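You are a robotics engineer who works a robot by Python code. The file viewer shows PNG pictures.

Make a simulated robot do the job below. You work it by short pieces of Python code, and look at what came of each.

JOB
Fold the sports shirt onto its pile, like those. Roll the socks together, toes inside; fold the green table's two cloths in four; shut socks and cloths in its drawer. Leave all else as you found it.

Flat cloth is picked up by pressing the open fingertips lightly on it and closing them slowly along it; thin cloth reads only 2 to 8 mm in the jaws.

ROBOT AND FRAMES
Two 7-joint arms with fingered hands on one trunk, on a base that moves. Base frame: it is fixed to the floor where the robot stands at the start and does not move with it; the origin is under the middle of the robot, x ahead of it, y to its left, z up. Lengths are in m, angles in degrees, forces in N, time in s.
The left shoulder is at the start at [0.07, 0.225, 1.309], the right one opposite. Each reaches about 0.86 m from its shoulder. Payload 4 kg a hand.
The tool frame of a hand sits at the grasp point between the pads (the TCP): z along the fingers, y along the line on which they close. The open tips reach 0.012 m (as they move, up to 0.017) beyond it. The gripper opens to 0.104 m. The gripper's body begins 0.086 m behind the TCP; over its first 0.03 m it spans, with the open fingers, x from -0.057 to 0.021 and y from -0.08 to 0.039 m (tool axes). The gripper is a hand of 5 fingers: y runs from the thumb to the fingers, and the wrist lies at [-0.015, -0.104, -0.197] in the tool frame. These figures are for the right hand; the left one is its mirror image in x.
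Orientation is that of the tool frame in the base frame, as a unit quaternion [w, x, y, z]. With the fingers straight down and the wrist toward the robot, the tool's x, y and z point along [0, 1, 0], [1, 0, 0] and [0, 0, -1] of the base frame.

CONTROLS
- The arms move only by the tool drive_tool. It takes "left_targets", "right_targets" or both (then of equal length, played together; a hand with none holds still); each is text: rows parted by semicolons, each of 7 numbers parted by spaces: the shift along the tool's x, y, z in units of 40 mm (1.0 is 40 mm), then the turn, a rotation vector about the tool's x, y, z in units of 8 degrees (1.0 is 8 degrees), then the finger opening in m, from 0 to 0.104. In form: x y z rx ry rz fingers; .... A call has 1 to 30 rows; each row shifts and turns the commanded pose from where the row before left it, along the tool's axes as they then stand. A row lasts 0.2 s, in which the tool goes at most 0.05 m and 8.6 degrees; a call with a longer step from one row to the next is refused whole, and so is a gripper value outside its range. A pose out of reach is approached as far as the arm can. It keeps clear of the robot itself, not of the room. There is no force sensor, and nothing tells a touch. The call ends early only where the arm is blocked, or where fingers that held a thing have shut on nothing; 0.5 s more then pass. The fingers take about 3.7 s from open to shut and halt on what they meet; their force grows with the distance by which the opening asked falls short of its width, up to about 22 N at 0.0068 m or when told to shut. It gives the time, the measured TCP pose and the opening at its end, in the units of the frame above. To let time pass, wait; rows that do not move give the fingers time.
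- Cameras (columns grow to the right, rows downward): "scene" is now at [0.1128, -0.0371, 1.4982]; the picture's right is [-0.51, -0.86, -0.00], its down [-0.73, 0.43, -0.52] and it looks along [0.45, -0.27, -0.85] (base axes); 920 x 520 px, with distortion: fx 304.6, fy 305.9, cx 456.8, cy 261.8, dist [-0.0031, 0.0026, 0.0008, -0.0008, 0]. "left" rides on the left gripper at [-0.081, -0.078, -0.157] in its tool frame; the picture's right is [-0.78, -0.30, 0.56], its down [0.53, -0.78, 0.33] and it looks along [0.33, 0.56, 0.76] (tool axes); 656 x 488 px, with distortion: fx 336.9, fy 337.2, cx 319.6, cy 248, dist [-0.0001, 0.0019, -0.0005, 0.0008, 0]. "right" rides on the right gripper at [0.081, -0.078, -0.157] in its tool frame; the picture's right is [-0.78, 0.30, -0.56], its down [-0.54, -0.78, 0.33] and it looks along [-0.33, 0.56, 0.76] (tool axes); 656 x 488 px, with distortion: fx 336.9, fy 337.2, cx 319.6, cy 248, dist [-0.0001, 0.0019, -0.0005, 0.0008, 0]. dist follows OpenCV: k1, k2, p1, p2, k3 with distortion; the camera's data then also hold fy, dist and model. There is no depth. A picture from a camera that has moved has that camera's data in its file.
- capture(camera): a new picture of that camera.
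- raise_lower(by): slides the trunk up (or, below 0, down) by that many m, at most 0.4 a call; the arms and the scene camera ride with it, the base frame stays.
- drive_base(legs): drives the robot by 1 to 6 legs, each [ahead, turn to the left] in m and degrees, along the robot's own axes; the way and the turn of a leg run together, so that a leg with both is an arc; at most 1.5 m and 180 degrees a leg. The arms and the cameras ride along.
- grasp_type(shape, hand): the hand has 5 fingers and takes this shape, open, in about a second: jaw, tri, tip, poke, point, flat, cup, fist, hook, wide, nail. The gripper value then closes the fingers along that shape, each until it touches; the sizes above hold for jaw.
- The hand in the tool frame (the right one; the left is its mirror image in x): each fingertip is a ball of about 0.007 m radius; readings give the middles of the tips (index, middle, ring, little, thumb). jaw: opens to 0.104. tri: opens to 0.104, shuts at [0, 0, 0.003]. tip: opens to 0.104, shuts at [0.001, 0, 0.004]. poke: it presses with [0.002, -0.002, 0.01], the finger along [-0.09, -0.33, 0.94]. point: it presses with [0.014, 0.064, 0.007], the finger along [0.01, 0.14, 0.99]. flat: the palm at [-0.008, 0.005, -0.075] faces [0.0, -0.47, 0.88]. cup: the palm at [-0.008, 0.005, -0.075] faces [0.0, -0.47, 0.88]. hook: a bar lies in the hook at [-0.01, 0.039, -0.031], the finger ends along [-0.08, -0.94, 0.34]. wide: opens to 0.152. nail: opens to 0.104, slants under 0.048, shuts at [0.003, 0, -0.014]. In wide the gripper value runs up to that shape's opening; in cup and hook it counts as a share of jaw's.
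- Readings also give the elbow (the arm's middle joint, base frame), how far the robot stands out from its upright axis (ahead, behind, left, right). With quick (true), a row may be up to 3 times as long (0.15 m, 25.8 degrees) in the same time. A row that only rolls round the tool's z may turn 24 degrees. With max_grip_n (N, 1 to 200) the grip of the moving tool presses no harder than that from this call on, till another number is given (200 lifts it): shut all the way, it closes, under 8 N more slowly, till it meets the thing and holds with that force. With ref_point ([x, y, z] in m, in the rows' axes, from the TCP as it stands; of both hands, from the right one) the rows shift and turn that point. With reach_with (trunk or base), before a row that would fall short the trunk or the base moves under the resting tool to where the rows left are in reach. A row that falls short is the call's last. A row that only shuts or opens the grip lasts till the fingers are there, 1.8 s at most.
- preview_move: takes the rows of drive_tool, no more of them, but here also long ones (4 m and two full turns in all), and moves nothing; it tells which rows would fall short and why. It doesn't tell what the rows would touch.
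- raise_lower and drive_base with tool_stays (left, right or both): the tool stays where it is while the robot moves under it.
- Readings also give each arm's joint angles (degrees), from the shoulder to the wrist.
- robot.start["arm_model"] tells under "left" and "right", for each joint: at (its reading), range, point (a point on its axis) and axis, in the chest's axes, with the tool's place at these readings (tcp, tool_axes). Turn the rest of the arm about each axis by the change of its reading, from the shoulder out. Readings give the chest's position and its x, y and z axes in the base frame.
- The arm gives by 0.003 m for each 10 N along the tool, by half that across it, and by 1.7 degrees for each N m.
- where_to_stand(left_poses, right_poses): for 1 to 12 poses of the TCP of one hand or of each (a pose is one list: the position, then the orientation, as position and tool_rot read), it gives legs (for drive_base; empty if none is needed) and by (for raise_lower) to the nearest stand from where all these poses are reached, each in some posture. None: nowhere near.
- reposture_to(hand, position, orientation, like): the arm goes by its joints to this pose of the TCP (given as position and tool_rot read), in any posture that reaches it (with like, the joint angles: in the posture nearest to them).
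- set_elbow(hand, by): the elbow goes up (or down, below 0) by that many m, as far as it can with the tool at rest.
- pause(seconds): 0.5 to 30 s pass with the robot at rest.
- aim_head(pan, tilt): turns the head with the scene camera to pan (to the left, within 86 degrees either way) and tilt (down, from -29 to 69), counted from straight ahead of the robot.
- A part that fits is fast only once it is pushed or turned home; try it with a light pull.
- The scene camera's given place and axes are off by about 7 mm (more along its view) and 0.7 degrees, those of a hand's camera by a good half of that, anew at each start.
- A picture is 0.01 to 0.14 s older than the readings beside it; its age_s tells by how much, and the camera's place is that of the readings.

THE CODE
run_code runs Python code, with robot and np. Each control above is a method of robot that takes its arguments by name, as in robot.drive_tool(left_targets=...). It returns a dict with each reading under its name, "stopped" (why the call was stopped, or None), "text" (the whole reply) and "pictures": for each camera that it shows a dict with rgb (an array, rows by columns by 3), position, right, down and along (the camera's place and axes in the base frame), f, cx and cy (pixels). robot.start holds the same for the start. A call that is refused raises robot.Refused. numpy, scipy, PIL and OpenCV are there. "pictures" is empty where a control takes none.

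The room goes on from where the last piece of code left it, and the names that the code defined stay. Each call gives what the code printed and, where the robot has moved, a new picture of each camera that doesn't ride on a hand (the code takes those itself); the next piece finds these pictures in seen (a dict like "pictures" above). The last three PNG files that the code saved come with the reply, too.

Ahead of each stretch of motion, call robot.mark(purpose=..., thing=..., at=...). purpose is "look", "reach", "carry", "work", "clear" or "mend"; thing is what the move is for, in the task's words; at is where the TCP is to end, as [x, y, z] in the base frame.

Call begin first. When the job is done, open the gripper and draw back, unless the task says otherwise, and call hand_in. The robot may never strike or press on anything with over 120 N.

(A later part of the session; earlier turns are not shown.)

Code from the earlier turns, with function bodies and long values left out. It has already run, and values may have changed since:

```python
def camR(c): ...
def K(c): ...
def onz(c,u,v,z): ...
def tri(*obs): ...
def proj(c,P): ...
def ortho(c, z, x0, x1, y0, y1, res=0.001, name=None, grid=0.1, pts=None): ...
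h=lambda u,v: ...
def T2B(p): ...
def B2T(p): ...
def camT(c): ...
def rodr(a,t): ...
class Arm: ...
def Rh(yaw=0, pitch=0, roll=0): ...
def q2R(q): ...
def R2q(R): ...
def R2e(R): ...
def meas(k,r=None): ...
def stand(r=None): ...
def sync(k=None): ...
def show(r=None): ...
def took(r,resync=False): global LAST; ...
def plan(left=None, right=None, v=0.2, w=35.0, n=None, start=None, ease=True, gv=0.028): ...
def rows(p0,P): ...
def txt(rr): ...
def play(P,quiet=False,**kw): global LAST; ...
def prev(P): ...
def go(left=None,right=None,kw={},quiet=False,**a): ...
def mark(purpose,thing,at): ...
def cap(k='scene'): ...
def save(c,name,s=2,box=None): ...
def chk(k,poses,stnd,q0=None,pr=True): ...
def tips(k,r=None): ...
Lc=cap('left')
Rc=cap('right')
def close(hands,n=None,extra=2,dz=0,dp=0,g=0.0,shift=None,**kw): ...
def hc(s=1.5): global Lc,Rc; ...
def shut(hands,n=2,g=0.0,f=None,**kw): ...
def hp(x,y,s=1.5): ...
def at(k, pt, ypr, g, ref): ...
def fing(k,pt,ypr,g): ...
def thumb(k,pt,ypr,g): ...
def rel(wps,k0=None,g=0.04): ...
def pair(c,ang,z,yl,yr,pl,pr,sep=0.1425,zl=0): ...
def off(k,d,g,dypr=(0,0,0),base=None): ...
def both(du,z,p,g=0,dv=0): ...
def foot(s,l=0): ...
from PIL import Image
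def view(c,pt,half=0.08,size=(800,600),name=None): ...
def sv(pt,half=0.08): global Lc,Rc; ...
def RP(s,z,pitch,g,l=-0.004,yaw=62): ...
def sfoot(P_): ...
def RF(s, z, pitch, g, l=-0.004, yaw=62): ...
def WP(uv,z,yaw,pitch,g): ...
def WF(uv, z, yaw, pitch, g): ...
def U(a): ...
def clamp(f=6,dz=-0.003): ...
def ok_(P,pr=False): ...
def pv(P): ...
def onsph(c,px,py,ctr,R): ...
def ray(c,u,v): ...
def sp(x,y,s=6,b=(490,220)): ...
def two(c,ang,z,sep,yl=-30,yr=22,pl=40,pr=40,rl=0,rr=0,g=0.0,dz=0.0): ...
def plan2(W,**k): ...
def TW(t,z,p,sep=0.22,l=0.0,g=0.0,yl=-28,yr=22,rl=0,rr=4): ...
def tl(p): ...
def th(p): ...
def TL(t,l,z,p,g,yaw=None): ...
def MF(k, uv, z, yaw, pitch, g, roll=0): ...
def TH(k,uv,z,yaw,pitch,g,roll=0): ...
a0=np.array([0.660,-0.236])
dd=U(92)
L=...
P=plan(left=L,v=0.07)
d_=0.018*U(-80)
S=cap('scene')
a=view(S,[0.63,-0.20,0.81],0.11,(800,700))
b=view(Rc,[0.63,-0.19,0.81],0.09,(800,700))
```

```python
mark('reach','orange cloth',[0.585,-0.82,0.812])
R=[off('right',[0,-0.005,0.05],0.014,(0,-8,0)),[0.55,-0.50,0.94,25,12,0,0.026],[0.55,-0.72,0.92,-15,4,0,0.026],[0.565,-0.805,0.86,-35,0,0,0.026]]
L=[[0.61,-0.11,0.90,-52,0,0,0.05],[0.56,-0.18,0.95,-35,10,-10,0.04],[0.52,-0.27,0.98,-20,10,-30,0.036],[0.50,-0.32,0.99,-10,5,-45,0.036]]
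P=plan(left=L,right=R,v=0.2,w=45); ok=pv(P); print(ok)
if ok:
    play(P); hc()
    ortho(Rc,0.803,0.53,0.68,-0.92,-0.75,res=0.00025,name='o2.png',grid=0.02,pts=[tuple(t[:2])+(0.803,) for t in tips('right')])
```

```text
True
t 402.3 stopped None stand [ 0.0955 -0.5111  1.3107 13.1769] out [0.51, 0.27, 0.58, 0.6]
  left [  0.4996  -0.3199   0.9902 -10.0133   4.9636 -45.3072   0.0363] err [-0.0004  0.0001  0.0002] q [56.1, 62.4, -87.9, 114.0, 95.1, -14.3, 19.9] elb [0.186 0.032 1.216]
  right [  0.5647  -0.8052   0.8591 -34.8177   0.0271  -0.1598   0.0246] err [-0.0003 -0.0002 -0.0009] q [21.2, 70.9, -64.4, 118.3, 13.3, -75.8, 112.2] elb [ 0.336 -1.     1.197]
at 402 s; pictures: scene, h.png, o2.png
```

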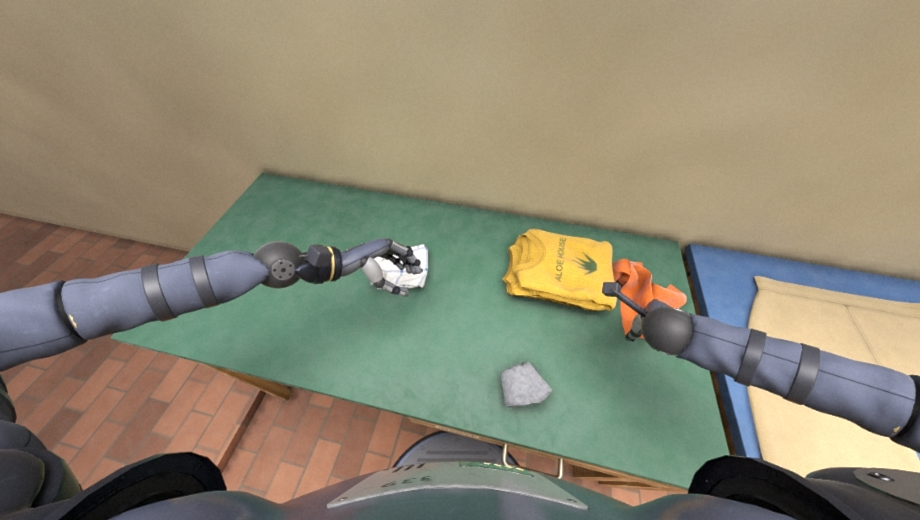

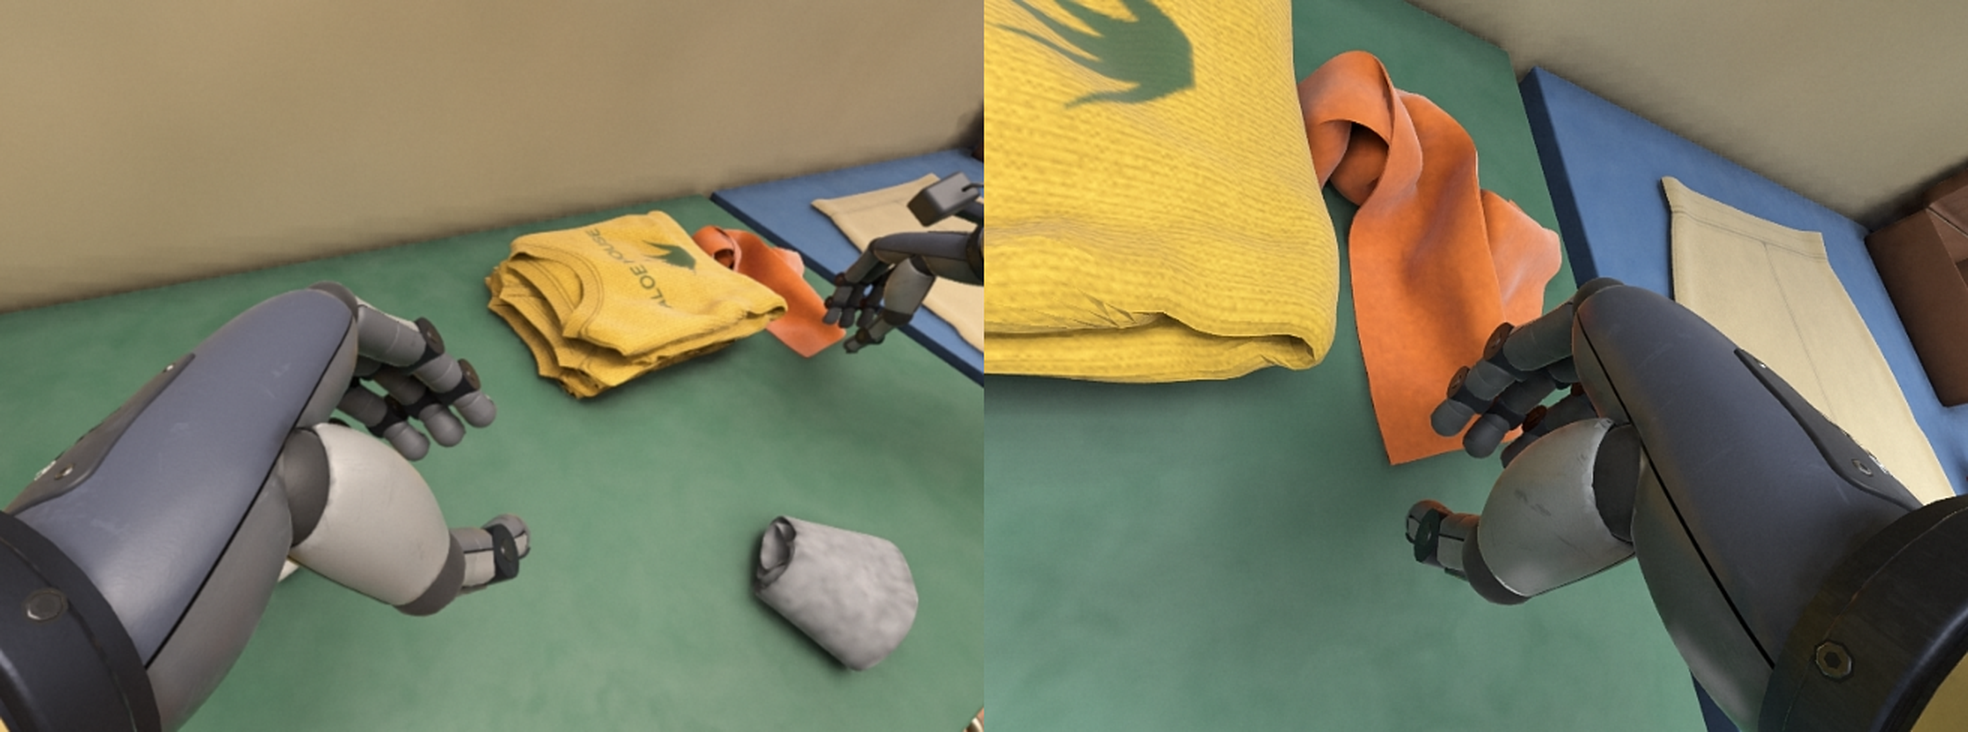

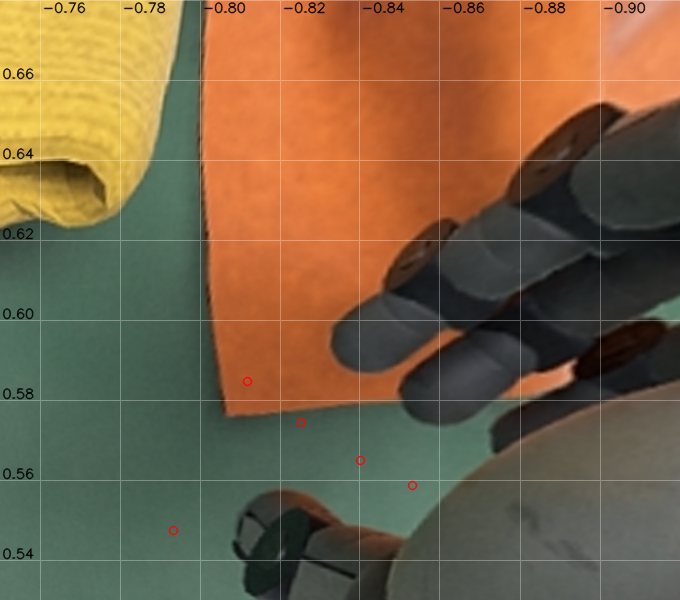

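```python
q=np.array([0.576,-0.8065])+0.011*U(-40)
P=plan(right=[[q[0],q[1],0.83,-40,0,0,0.026],[q[0],q[1],0.8112,-40,0,0,0.026]],v=0.08); assert pv(P); play(P,quiet=True); print(meas('right'))
shut(['right'],n=2,f=7.5)
mark('carry','orange cloth',[0.52,-0.60,1.22])
P=plan(right=[[q[0]-0.005,q[1]-0.004,0.86,-36,3,0,0],[0.56,-0.83,0.95,-15,15,0,0]],v=0.14); assert pv(P); play(P); hc()
```

```text
[  0.585   -0.8132   0.8128 -39.6819   0.0962  -0.0623   0.0249]
t 406.2 stopped None stand [ 0.0947 -0.5106  1.3107 13.1819] out [0.51, 0.27, 0.58, 0.59]
  left [  0.499   -0.3193   0.9902 -10.0133   4.9636 -45.3072   0.0363] err [-0.001   0.0007  0.0002] q [56.0, 62.4, -87.8, 114.0, 95.2, -14.3, 19.7] elb [0.186 0.032 1.216]
  right [  0.5846  -0.812    0.8126 -39.5858  -0.0961   0.0624   0.    ] err [0.0001 0.0016 0.0014] q [22.2, 64.4, -66.3, 106.9, 12.4, -73.0, 114.5] elb [ 0.347 -0.981  1.167]
right tips [[0.007, 0.004, 0.0041], [-0.0112, -0.0012, 0.0042], [-0.0276, -0.0009, 0.0009], [-0.0421, 0.0018, -0.0128], [-0.0005, -0.0043, 0.0038]]
t 408.3 stopped None stand [ 0.0954 -0.511   1.3107 13.1819] out [0.51, 0.27, 0.58, 0.62]
  left [  0.4999  -0.3199   0.99   -10.0133   4.9636 -45.3072   0.0363] err [-0.0001  0.0001 -0.    ] q [56.0, 62.3, -87.8, 113.9, 95.2, -14.3, 19.7] elb [0.186 0.032 1.216]
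  right [  0.5596  -0.8292   0.9492 -14.6971  14.7019  -0.0348   0.    ] err [-0.0004  0.0008 -0.0008] q [17.2, 90.1, -66.7, 133.1, -7.9, -65.0, 114.4] elb [ 0.303 -1.032  1.296]
at 408 s; pictures: scene, h.png
```

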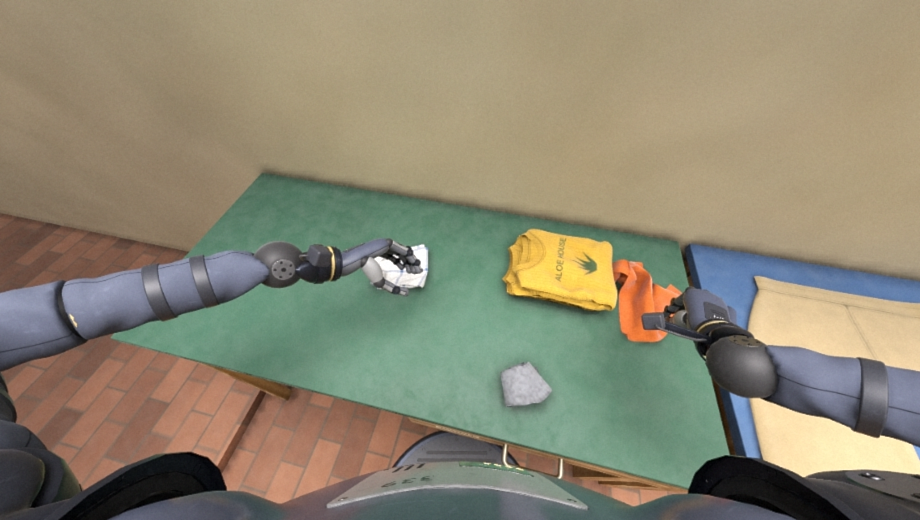

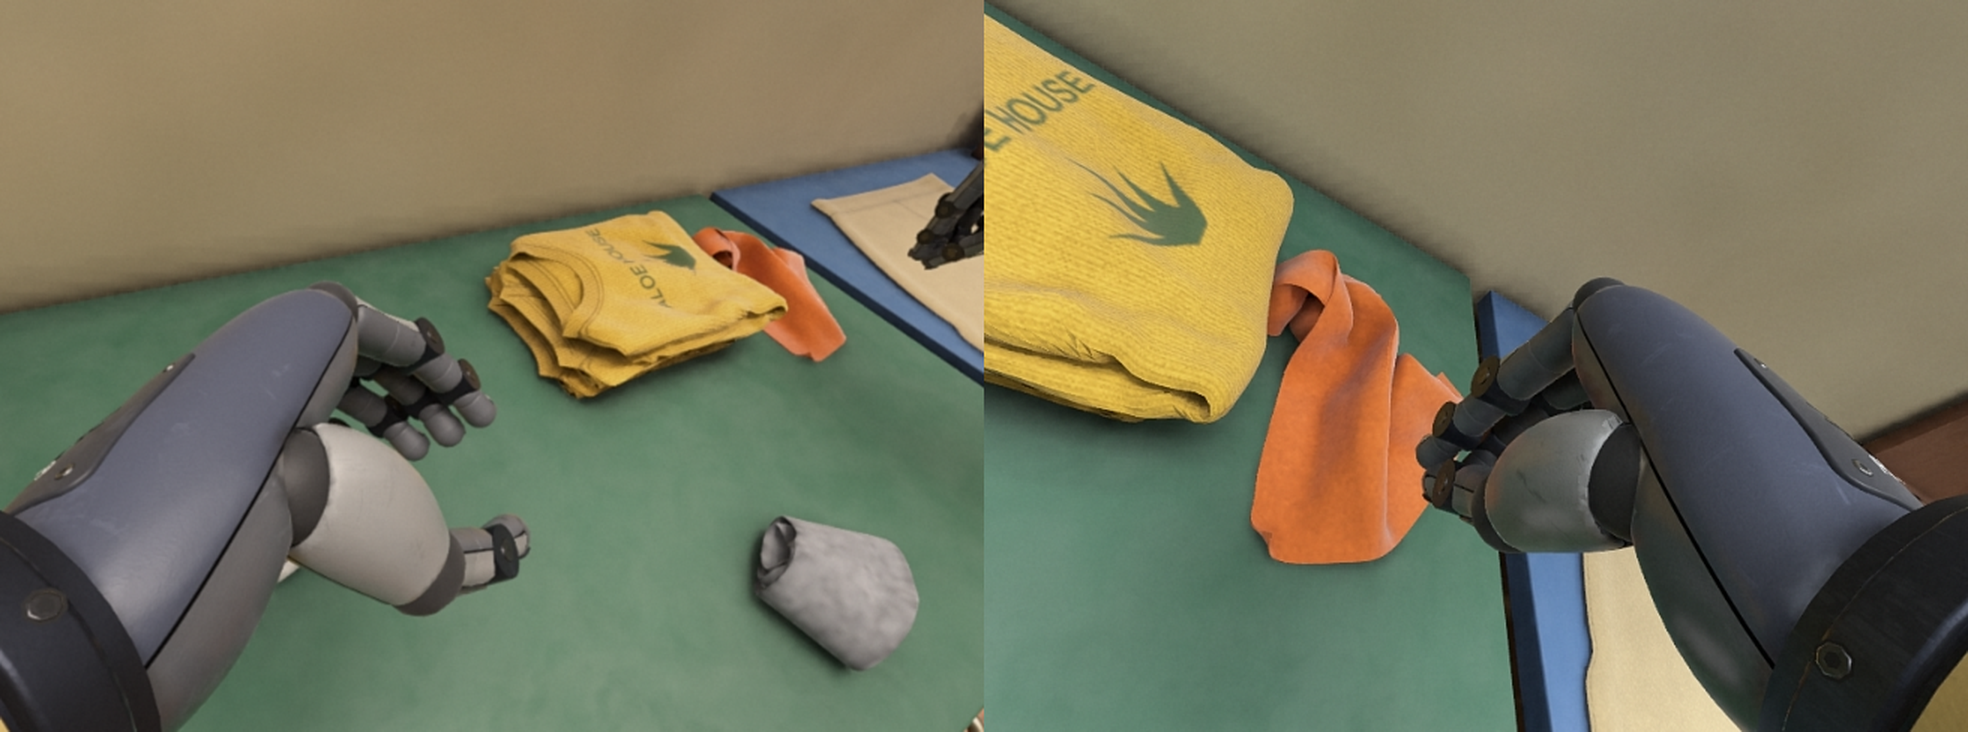

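```python
a=view(Rc,[0.585,-0.815,0.805],0.05,(800,700)); b=view(Lc,[0.585,-0.815,0.805],0.05,(800,700))
Image.fromarray(np.hstack([a,b])).save('v.png')
ortho(Rc,0.803,0.53,0.68,-0.92,-0.75,res=0.00025,name='o2.png',grid=0.02)
```

```text
at 408 s; pictures: v.png, o2.png
```

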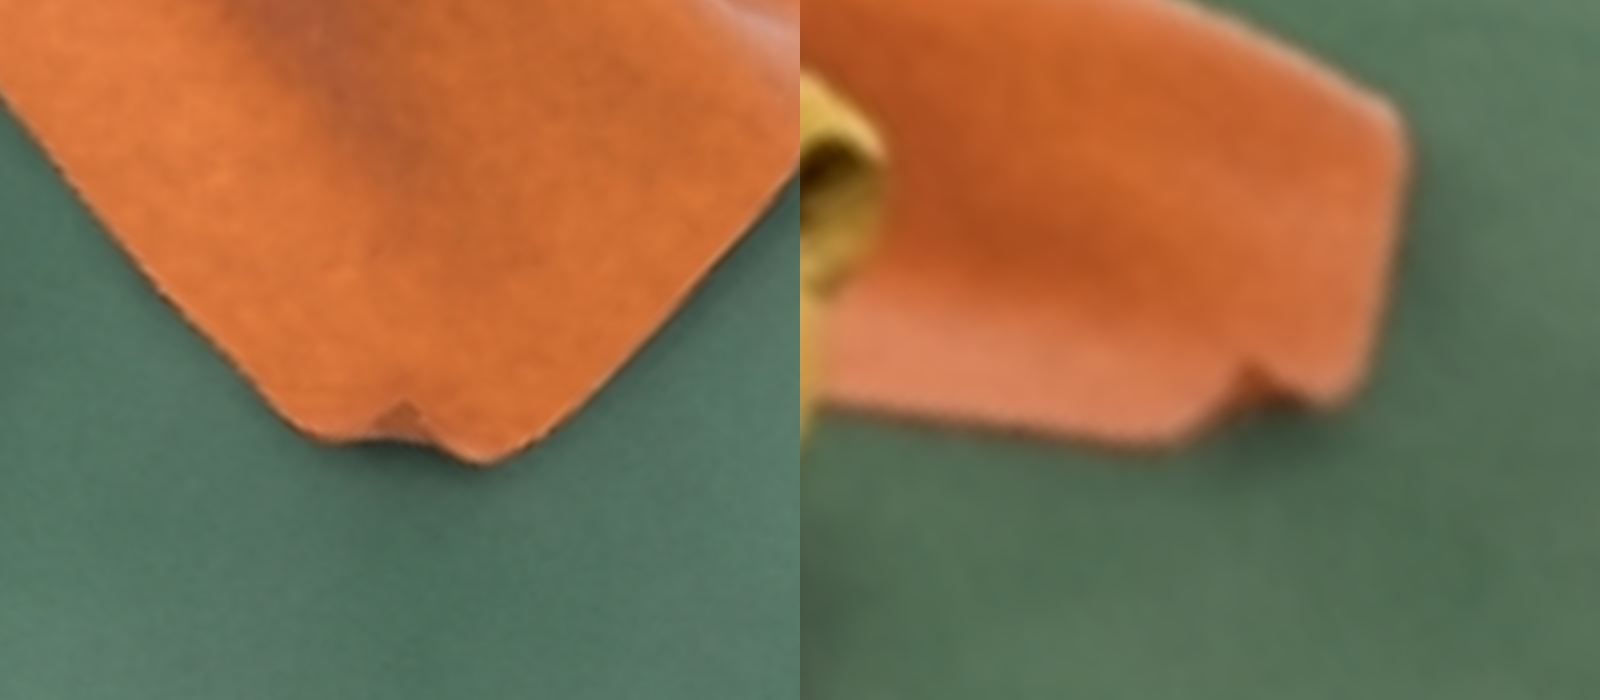

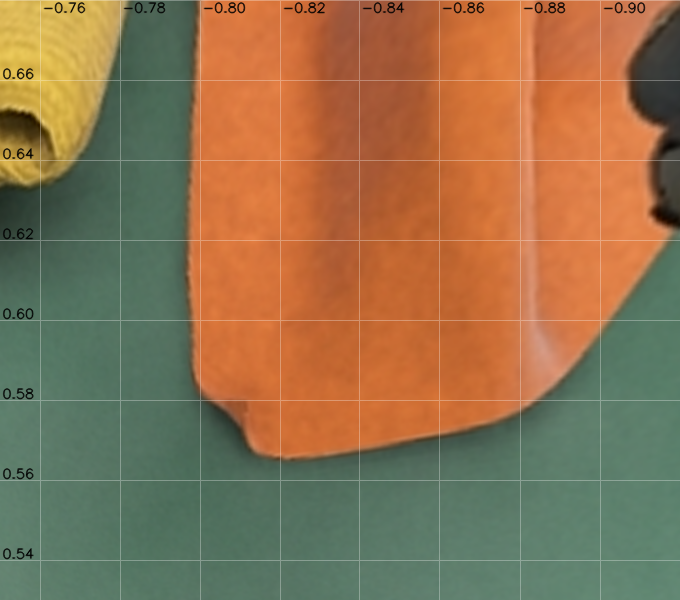

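```python
mark('mend','orange cloth',[0.582,-0.813,0.812])
q=np.array([0.574,-0.806])+0.011*U(-42)
P=plan(right=[[q[0]-0.004,q[1],0.85,-40,0,0,0.028],[q[0],q[1],0.8108,-42,0,0,0.028]],v=0.12); assert pv(P); play(P,quiet=True); print(meas('right'))
shut(['right'],n=2,f=7.5)
mark('carry','orange cloth',[0.52,-0.60,1.22])
P=plan(right=[[q[0]-0.003,q[1]-0.004,0.865,-37,4,0,0]],v=0.1); assert pv(P); play(P); hc()
```

```text
[  0.5823  -0.8123   0.812  -41.8446   0.2184   0.1341   0.0295]
t 412.9 stopped None stand [ 0.0948 -0.5106  1.3103 13.1769] out [0.51, 0.27, 0.58, 0.59]
  left [  0.4995  -0.3195   0.9901 -10.0133   4.9636 -45.3072   0.0363] err [-0.0005  0.0005  0.0001] q [56.1, 62.4, -87.8, 113.9, 95.2, -14.4, 19.9] elb [0.186 0.032 1.216]
  right [  0.5822  -0.812    0.8125 -41.8443  -0.0368   0.1579   0.    ] err [0.     0.0014 0.0017] q [21.3, 63.8, -65.0, 107.1, 12.4, -75.0, 115.8] elb [ 0.345 -0.98   1.163]
right tips [[0.0067, 0.0028, 0.0042], [-0.0109, -0.001, 0.0042], [-0.0279, -0.0006, 0.0018], [-0.0428, 0.001, -0.0119], [-0.0009, -0.0018, 0.0043]]
t 414.4 stopped None stand [ 0.0953 -0.511   1.3103 13.1819] out [0.51, 0.27, 0.58, 0.6]
  left [  0.4998  -0.3197   0.9901 -10.0133   4.9636 -45.3072   0.0363] err [-0.0002  0.0003  0.0001] q [56.1, 62.4, -87.8, 114.0, 95.2, -14.4, 19.9] elb [0.186 0.032 1.216]
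  right [  0.5789  -0.8167   0.8643 -36.7867   3.9707  -0.0815   0.    ] err [-0.0003  0.0007 -0.0007] q [21.3, 70.3, -63.9, 117.1, 10.3, -78.0, 113.7] elb [ 0.338 -0.999  1.194]
at 414 s; pictures: scene, h.png
```

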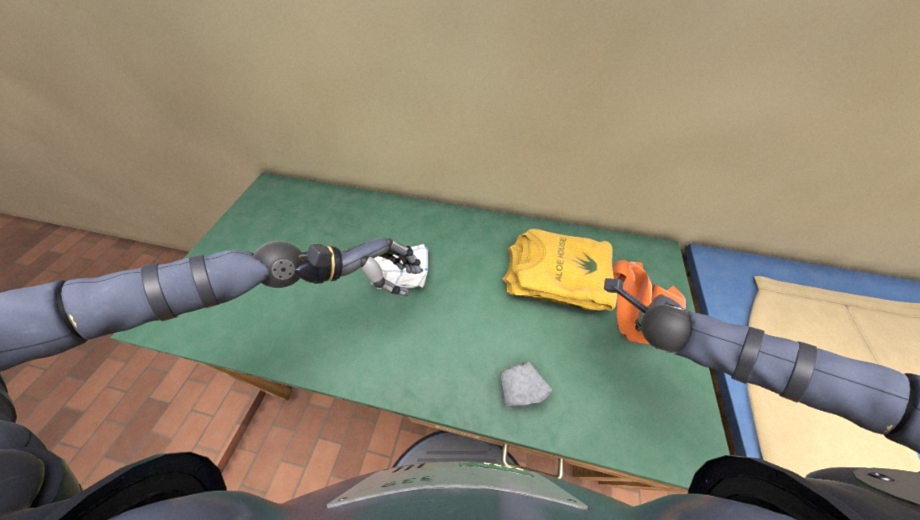

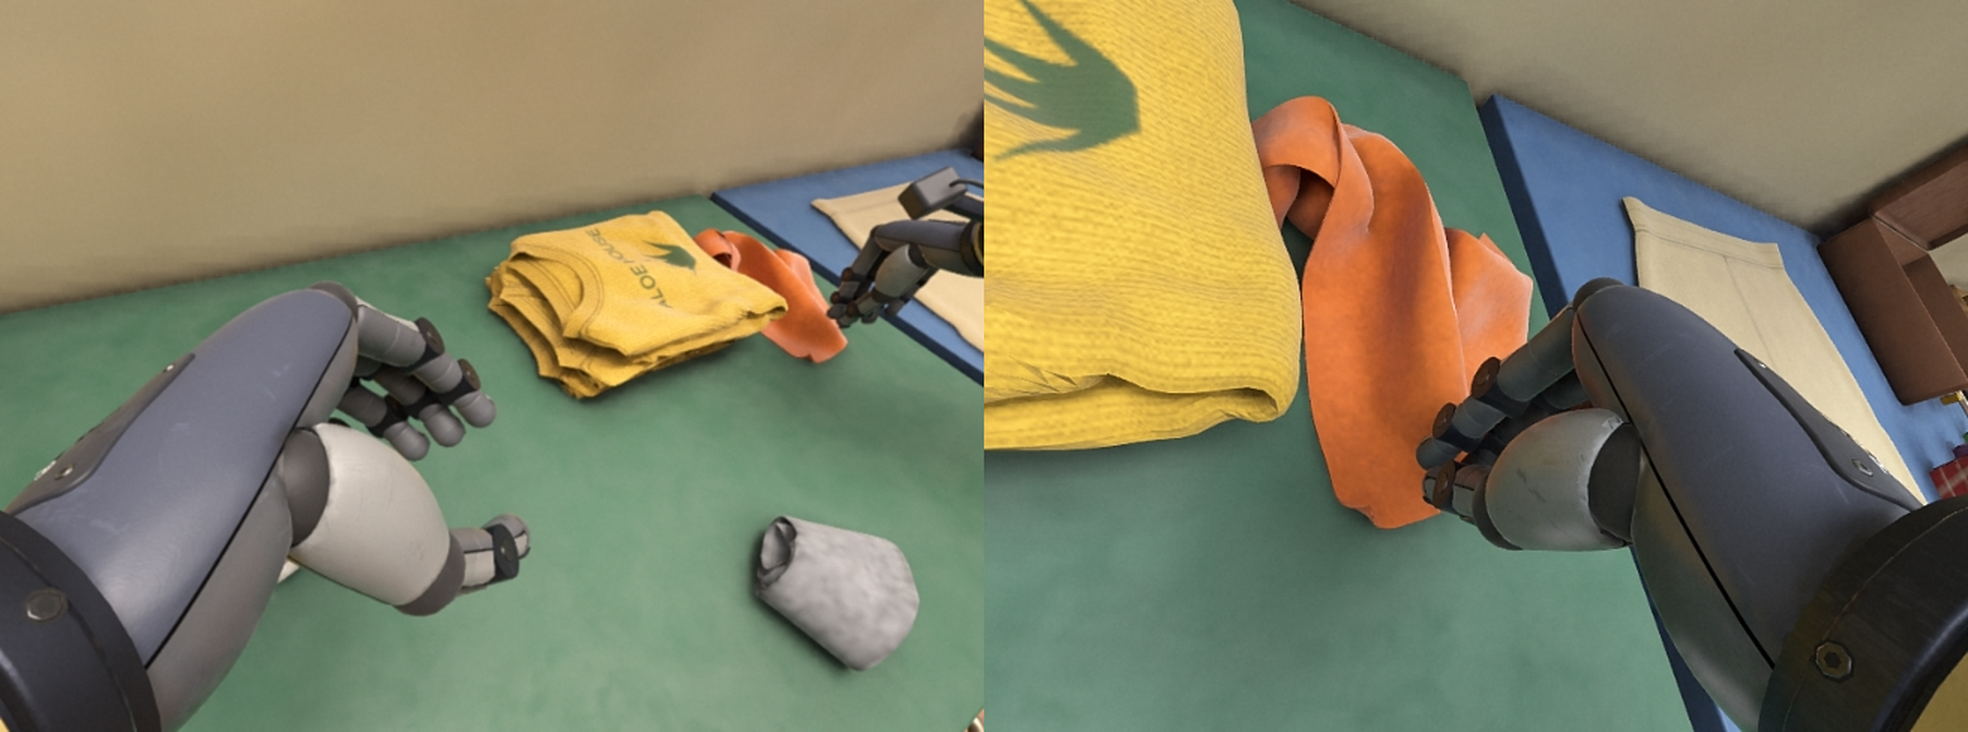

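```python
a=view(Rc,[0.585,-0.815,0.805],0.05,(800,700)); b=view(Lc,[0.585,-0.815,0.805],0.05,(800,700))
Image.fromarray(np.hstack([a,b])).save('v.png')
ortho(Rc,0.803,0.53,0.68,-0.92,-0.75,res=0.00025,name='o2.png',grid=0.02)
```

```text
at 414 s; pictures: v.png, o2.png
```

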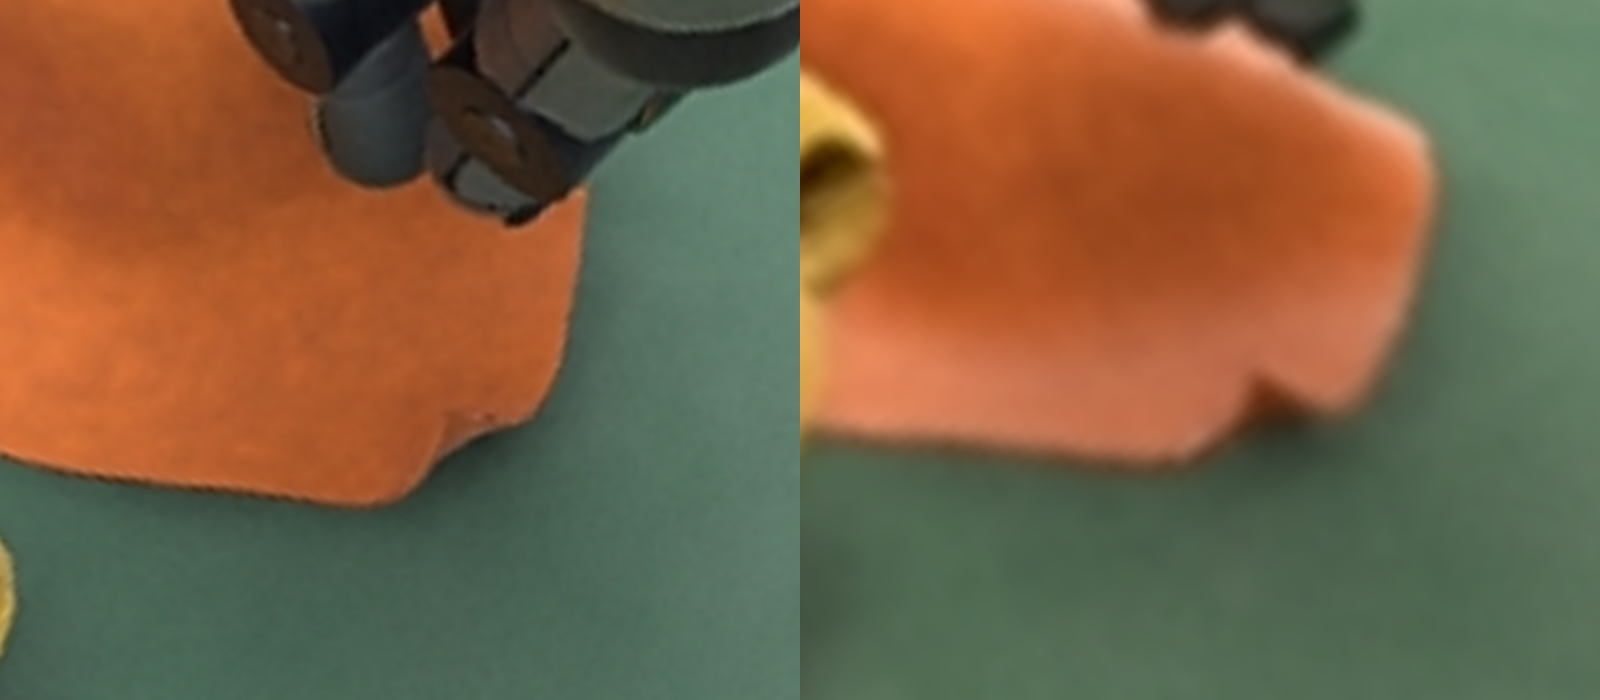

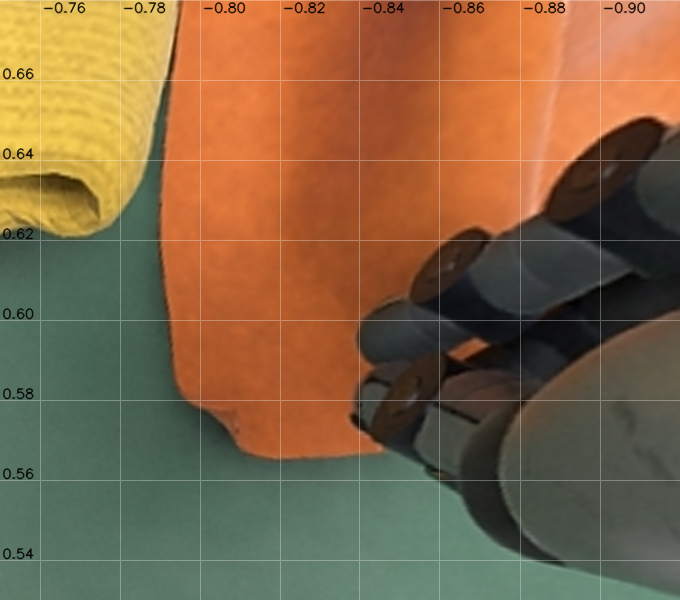

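```python
q=np.array([0.572,-0.803])+0.028*U(-38)
P=plan(right=[[q[0],q[1],0.835,-38,0,0,0.046],[q[0],q[1],0.8105,-38,0,0,0.046]],v=0.08,gv=0.04); assert pv(P); play(P,quiet=True); print(meas('right'),tips('right'))
sv([0.59,-0.82,0.81],0.06); Image.open('v.png').save('v0.png')
shut(['right'],n=2,f=7.5)
sv([0.59,-0.82,0.81],0.06)
```

```text
[  0.5943  -0.8196   0.8125 -37.6164   0.1922   0.2851   0.0451] [[ 0.621  -0.8331  0.8086]
 [ 0.6114 -0.8461  0.8079]
 [ 0.602  -0.8597  0.8122]
 [ 0.5934 -0.8734  0.8242]
 [ 0.5696 -0.8018  0.8089]]
t 421.4 stopped None stand [ 0.0949 -0.5108  1.3099 13.1769] out [0.51, 0.27, 0.58, 0.59]
  left [  0.4996  -0.3196   0.9901 -10.0133   4.9636 -45.3072   0.0363] err [-0.0004  0.0004  0.0001] q [56.1, 62.4, -87.9, 114.0, 95.1, -14.4, 19.9] elb [0.186 0.032 1.216]
  right [  0.5956  -0.8202   0.813  -37.6164   0.1922   0.2851   0.    ] err [0.0015 0.0001 0.0025] q [22.3, 65.3, -65.5, 105.5, 12.5, -69.9, 112.2] elb [ 0.346 -0.983  1.17 ]
right tips [[0.0057, 0.003, 0.0038], [-0.0118, 0.0032, 0.0043], [-0.0281, 0.0008, 0.0017], [-0.043, 0.0018, -0.0115], [-0.0001, -0.0123, 0.0038]]
at 421 s; pictures: scene, v0.png, v.png
```

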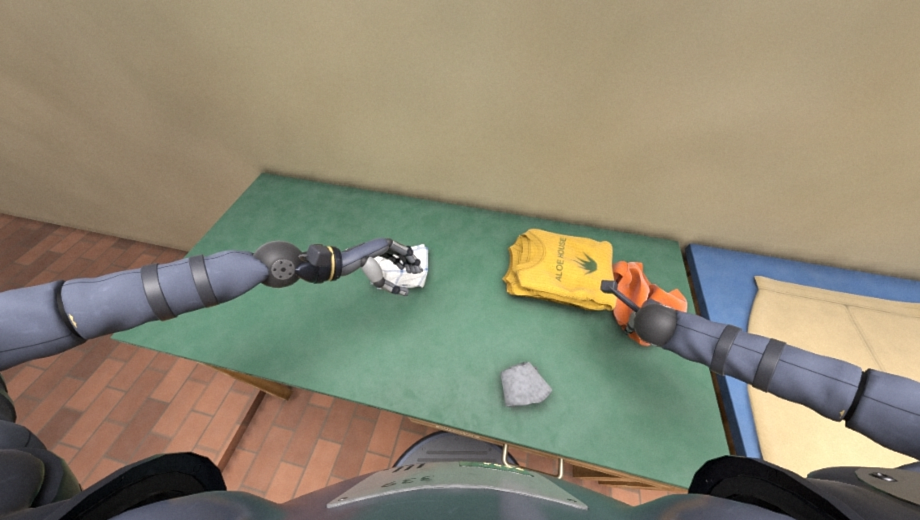

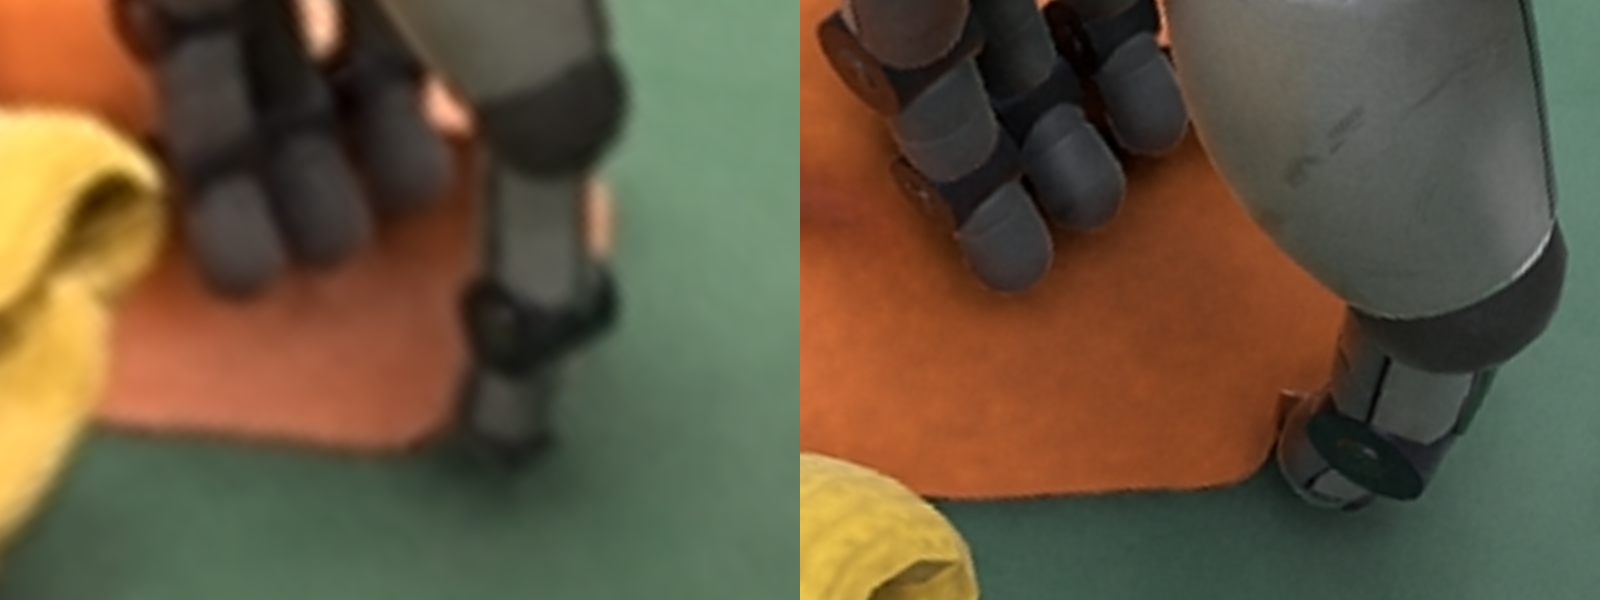

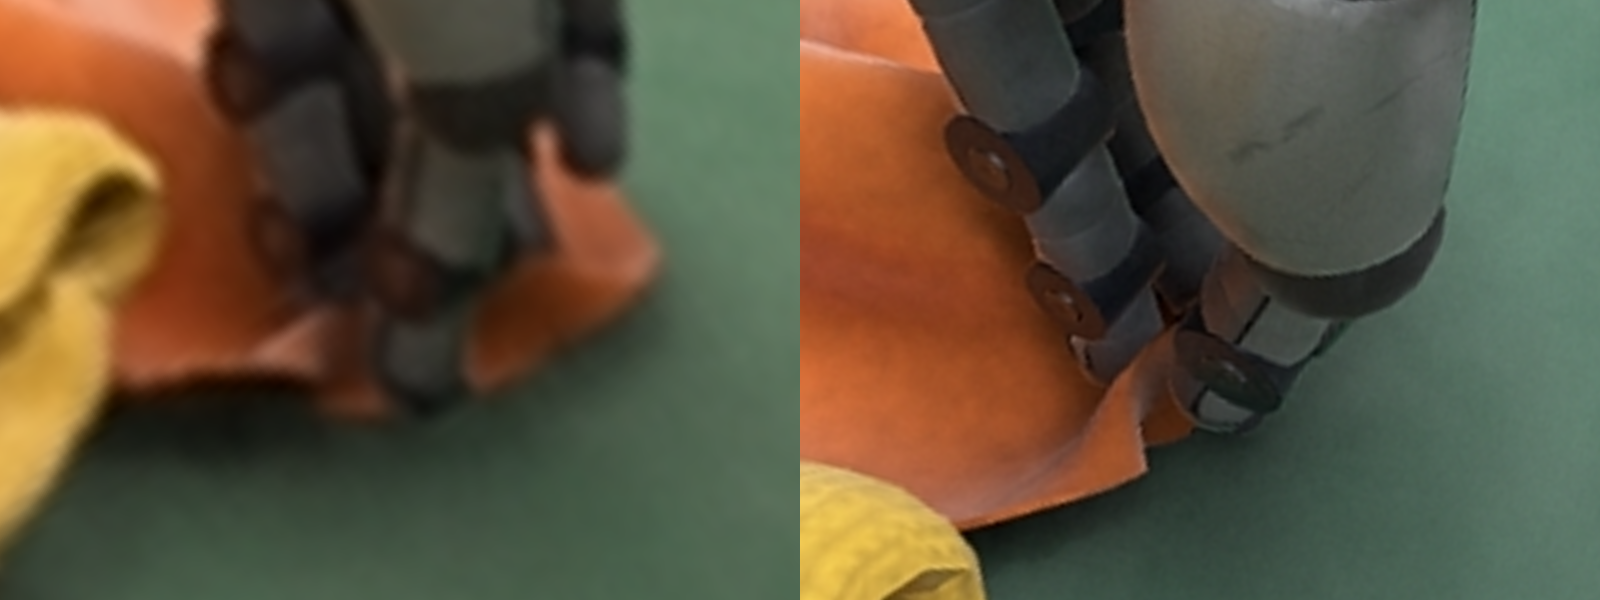

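```python
mark('carry','orange cloth',[0.52,-0.60,1.22])
W1=[[q[0]-0.003,q[1]-0.004,0.86,-35,3,0,0],[0.56,-0.84,0.94,-12,15,0,0]]
W2=[[0.53,-0.81,1.04,25,35,0,0],[0.52,-0.72,1.15,50,50,0,0],[0.52,-0.60,1.22,58,55,0,0]]
print(pv(plan(right=W1+W2,v=0.16,w=40)))
P=plan(right=W1,v=0.14); play(P); hc()
```

```text
['right hand would fall short: row 22, 23 (row 22: joint 4 at its end (1 is at the shoulder); short by 0.012 m and 0.0 degrees; the last pose is in reach with the trunk moved by 0.05 m; with reach_with the robot looks for a place fr']
False
t 423.4 stopped None stand [ 0.0953 -0.511   1.3099 13.1819] out [0.51, 0.27, 0.58, 0.62]
  left [  0.4998  -0.3199   0.99   -10.0133   4.9636 -45.3072   0.0363] err [-0.0002  0.0001 -0.    ] q [56.1, 62.4, -87.8, 114.0, 95.1, -14.4, 19.9] elb [0.186 0.032 1.216]
  right [  0.5593  -0.8392   0.9394 -11.8779  14.954   -0.3251   0.    ] err [-0.0007  0.0008 -0.0006] q [15.3, 91.6, -67.3, 130.9, -11.8, -60.1, 116.2] elb [ 0.3   -1.034  1.303]
at 423 s; pictures: scene, h.png
```

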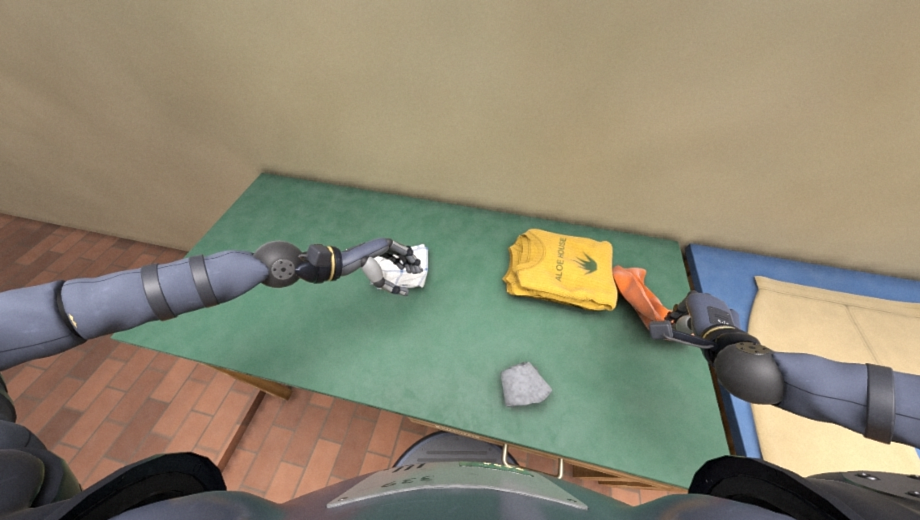

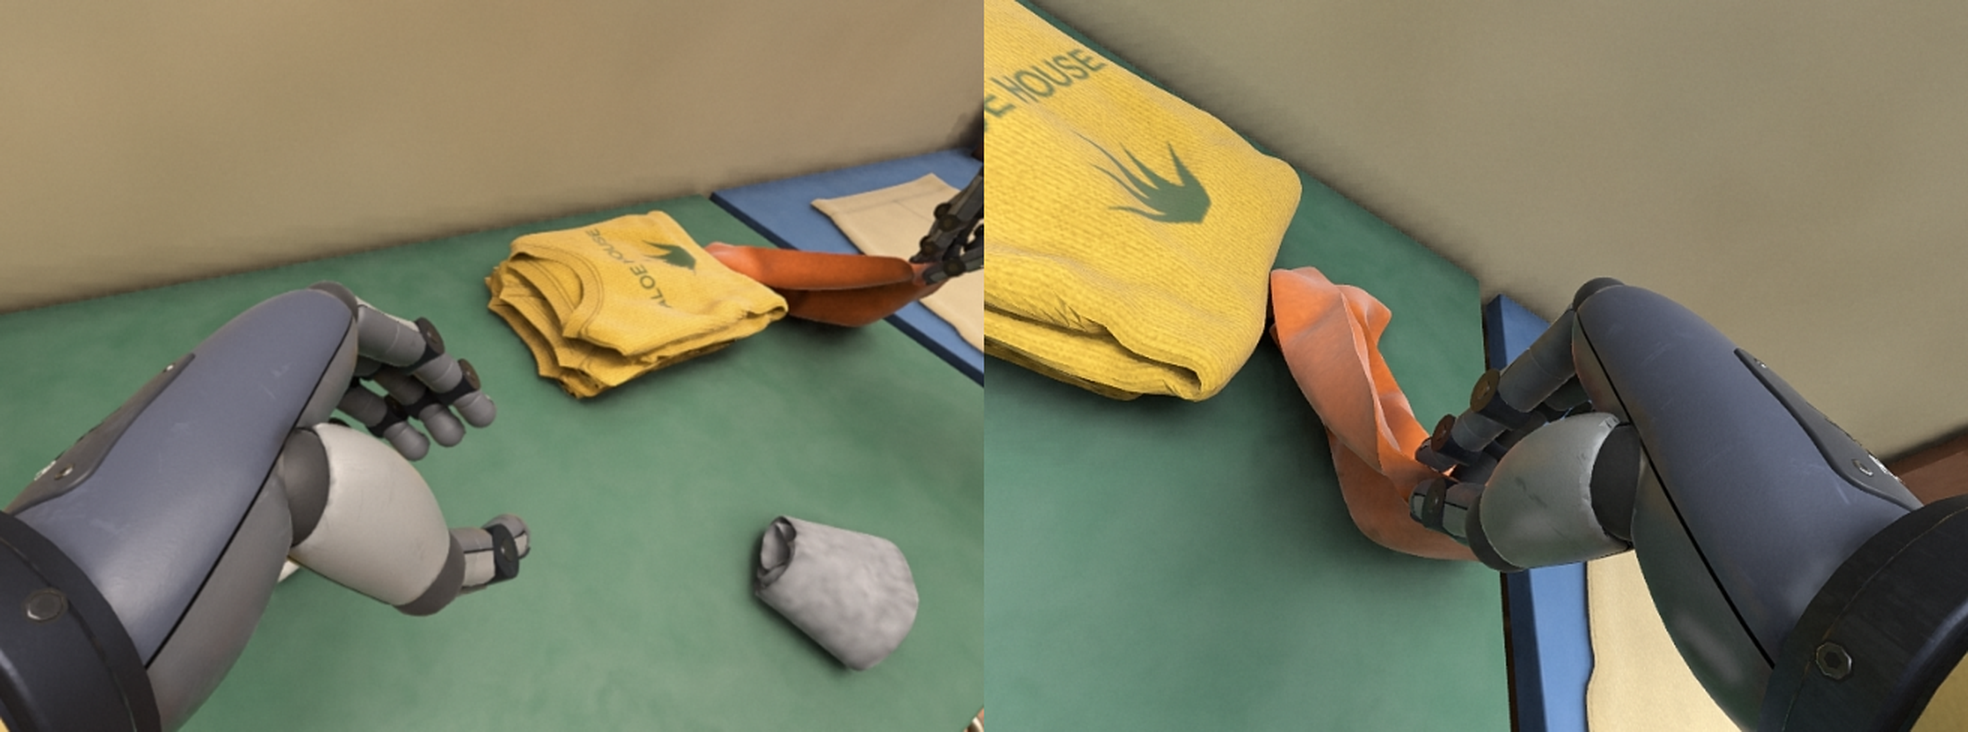

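```python
W2=[[0.55,-0.85,1.03,22,35,0,0],[0.55,-0.82,1.14,58,50,0,0],[0.535,-0.70,1.22,72,55,0,0],[0.53,-0.58,1.22,64,55,0,0]]
P=plan(right=W2,v=0.17,w=42); assert pv(P); play(P); hc()
S=cap('scene'); save(S,'s.png',5,box=(420,180,660,380))
```

```text
t 429.9 stopped None stand [ 0.0954 -0.5109  1.3105 13.1769] out [0.51, 0.27, 0.58, 0.62]
  left [  0.4999  -0.3197   0.99   -10.0168   4.9736 -45.1576   0.0363] err [-0.0001  0.0003 -0.    ] q [55.7, 62.4, -87.3, 113.9, 95.0, -14.6, 19.9] elb [0.186 0.032 1.215]
  right [ 0.5292 -0.5787  1.2194 63.7819 55.1774  0.2369  0.    ] err [-0.0008  0.0013 -0.0006] q [134.5, 100.7, -147.1, 141.5, 22.1, 7.3, 53.1] elb [ 0.266 -1.038  1.263]
at 431 s; pictures: scene, h.png, s.png
```

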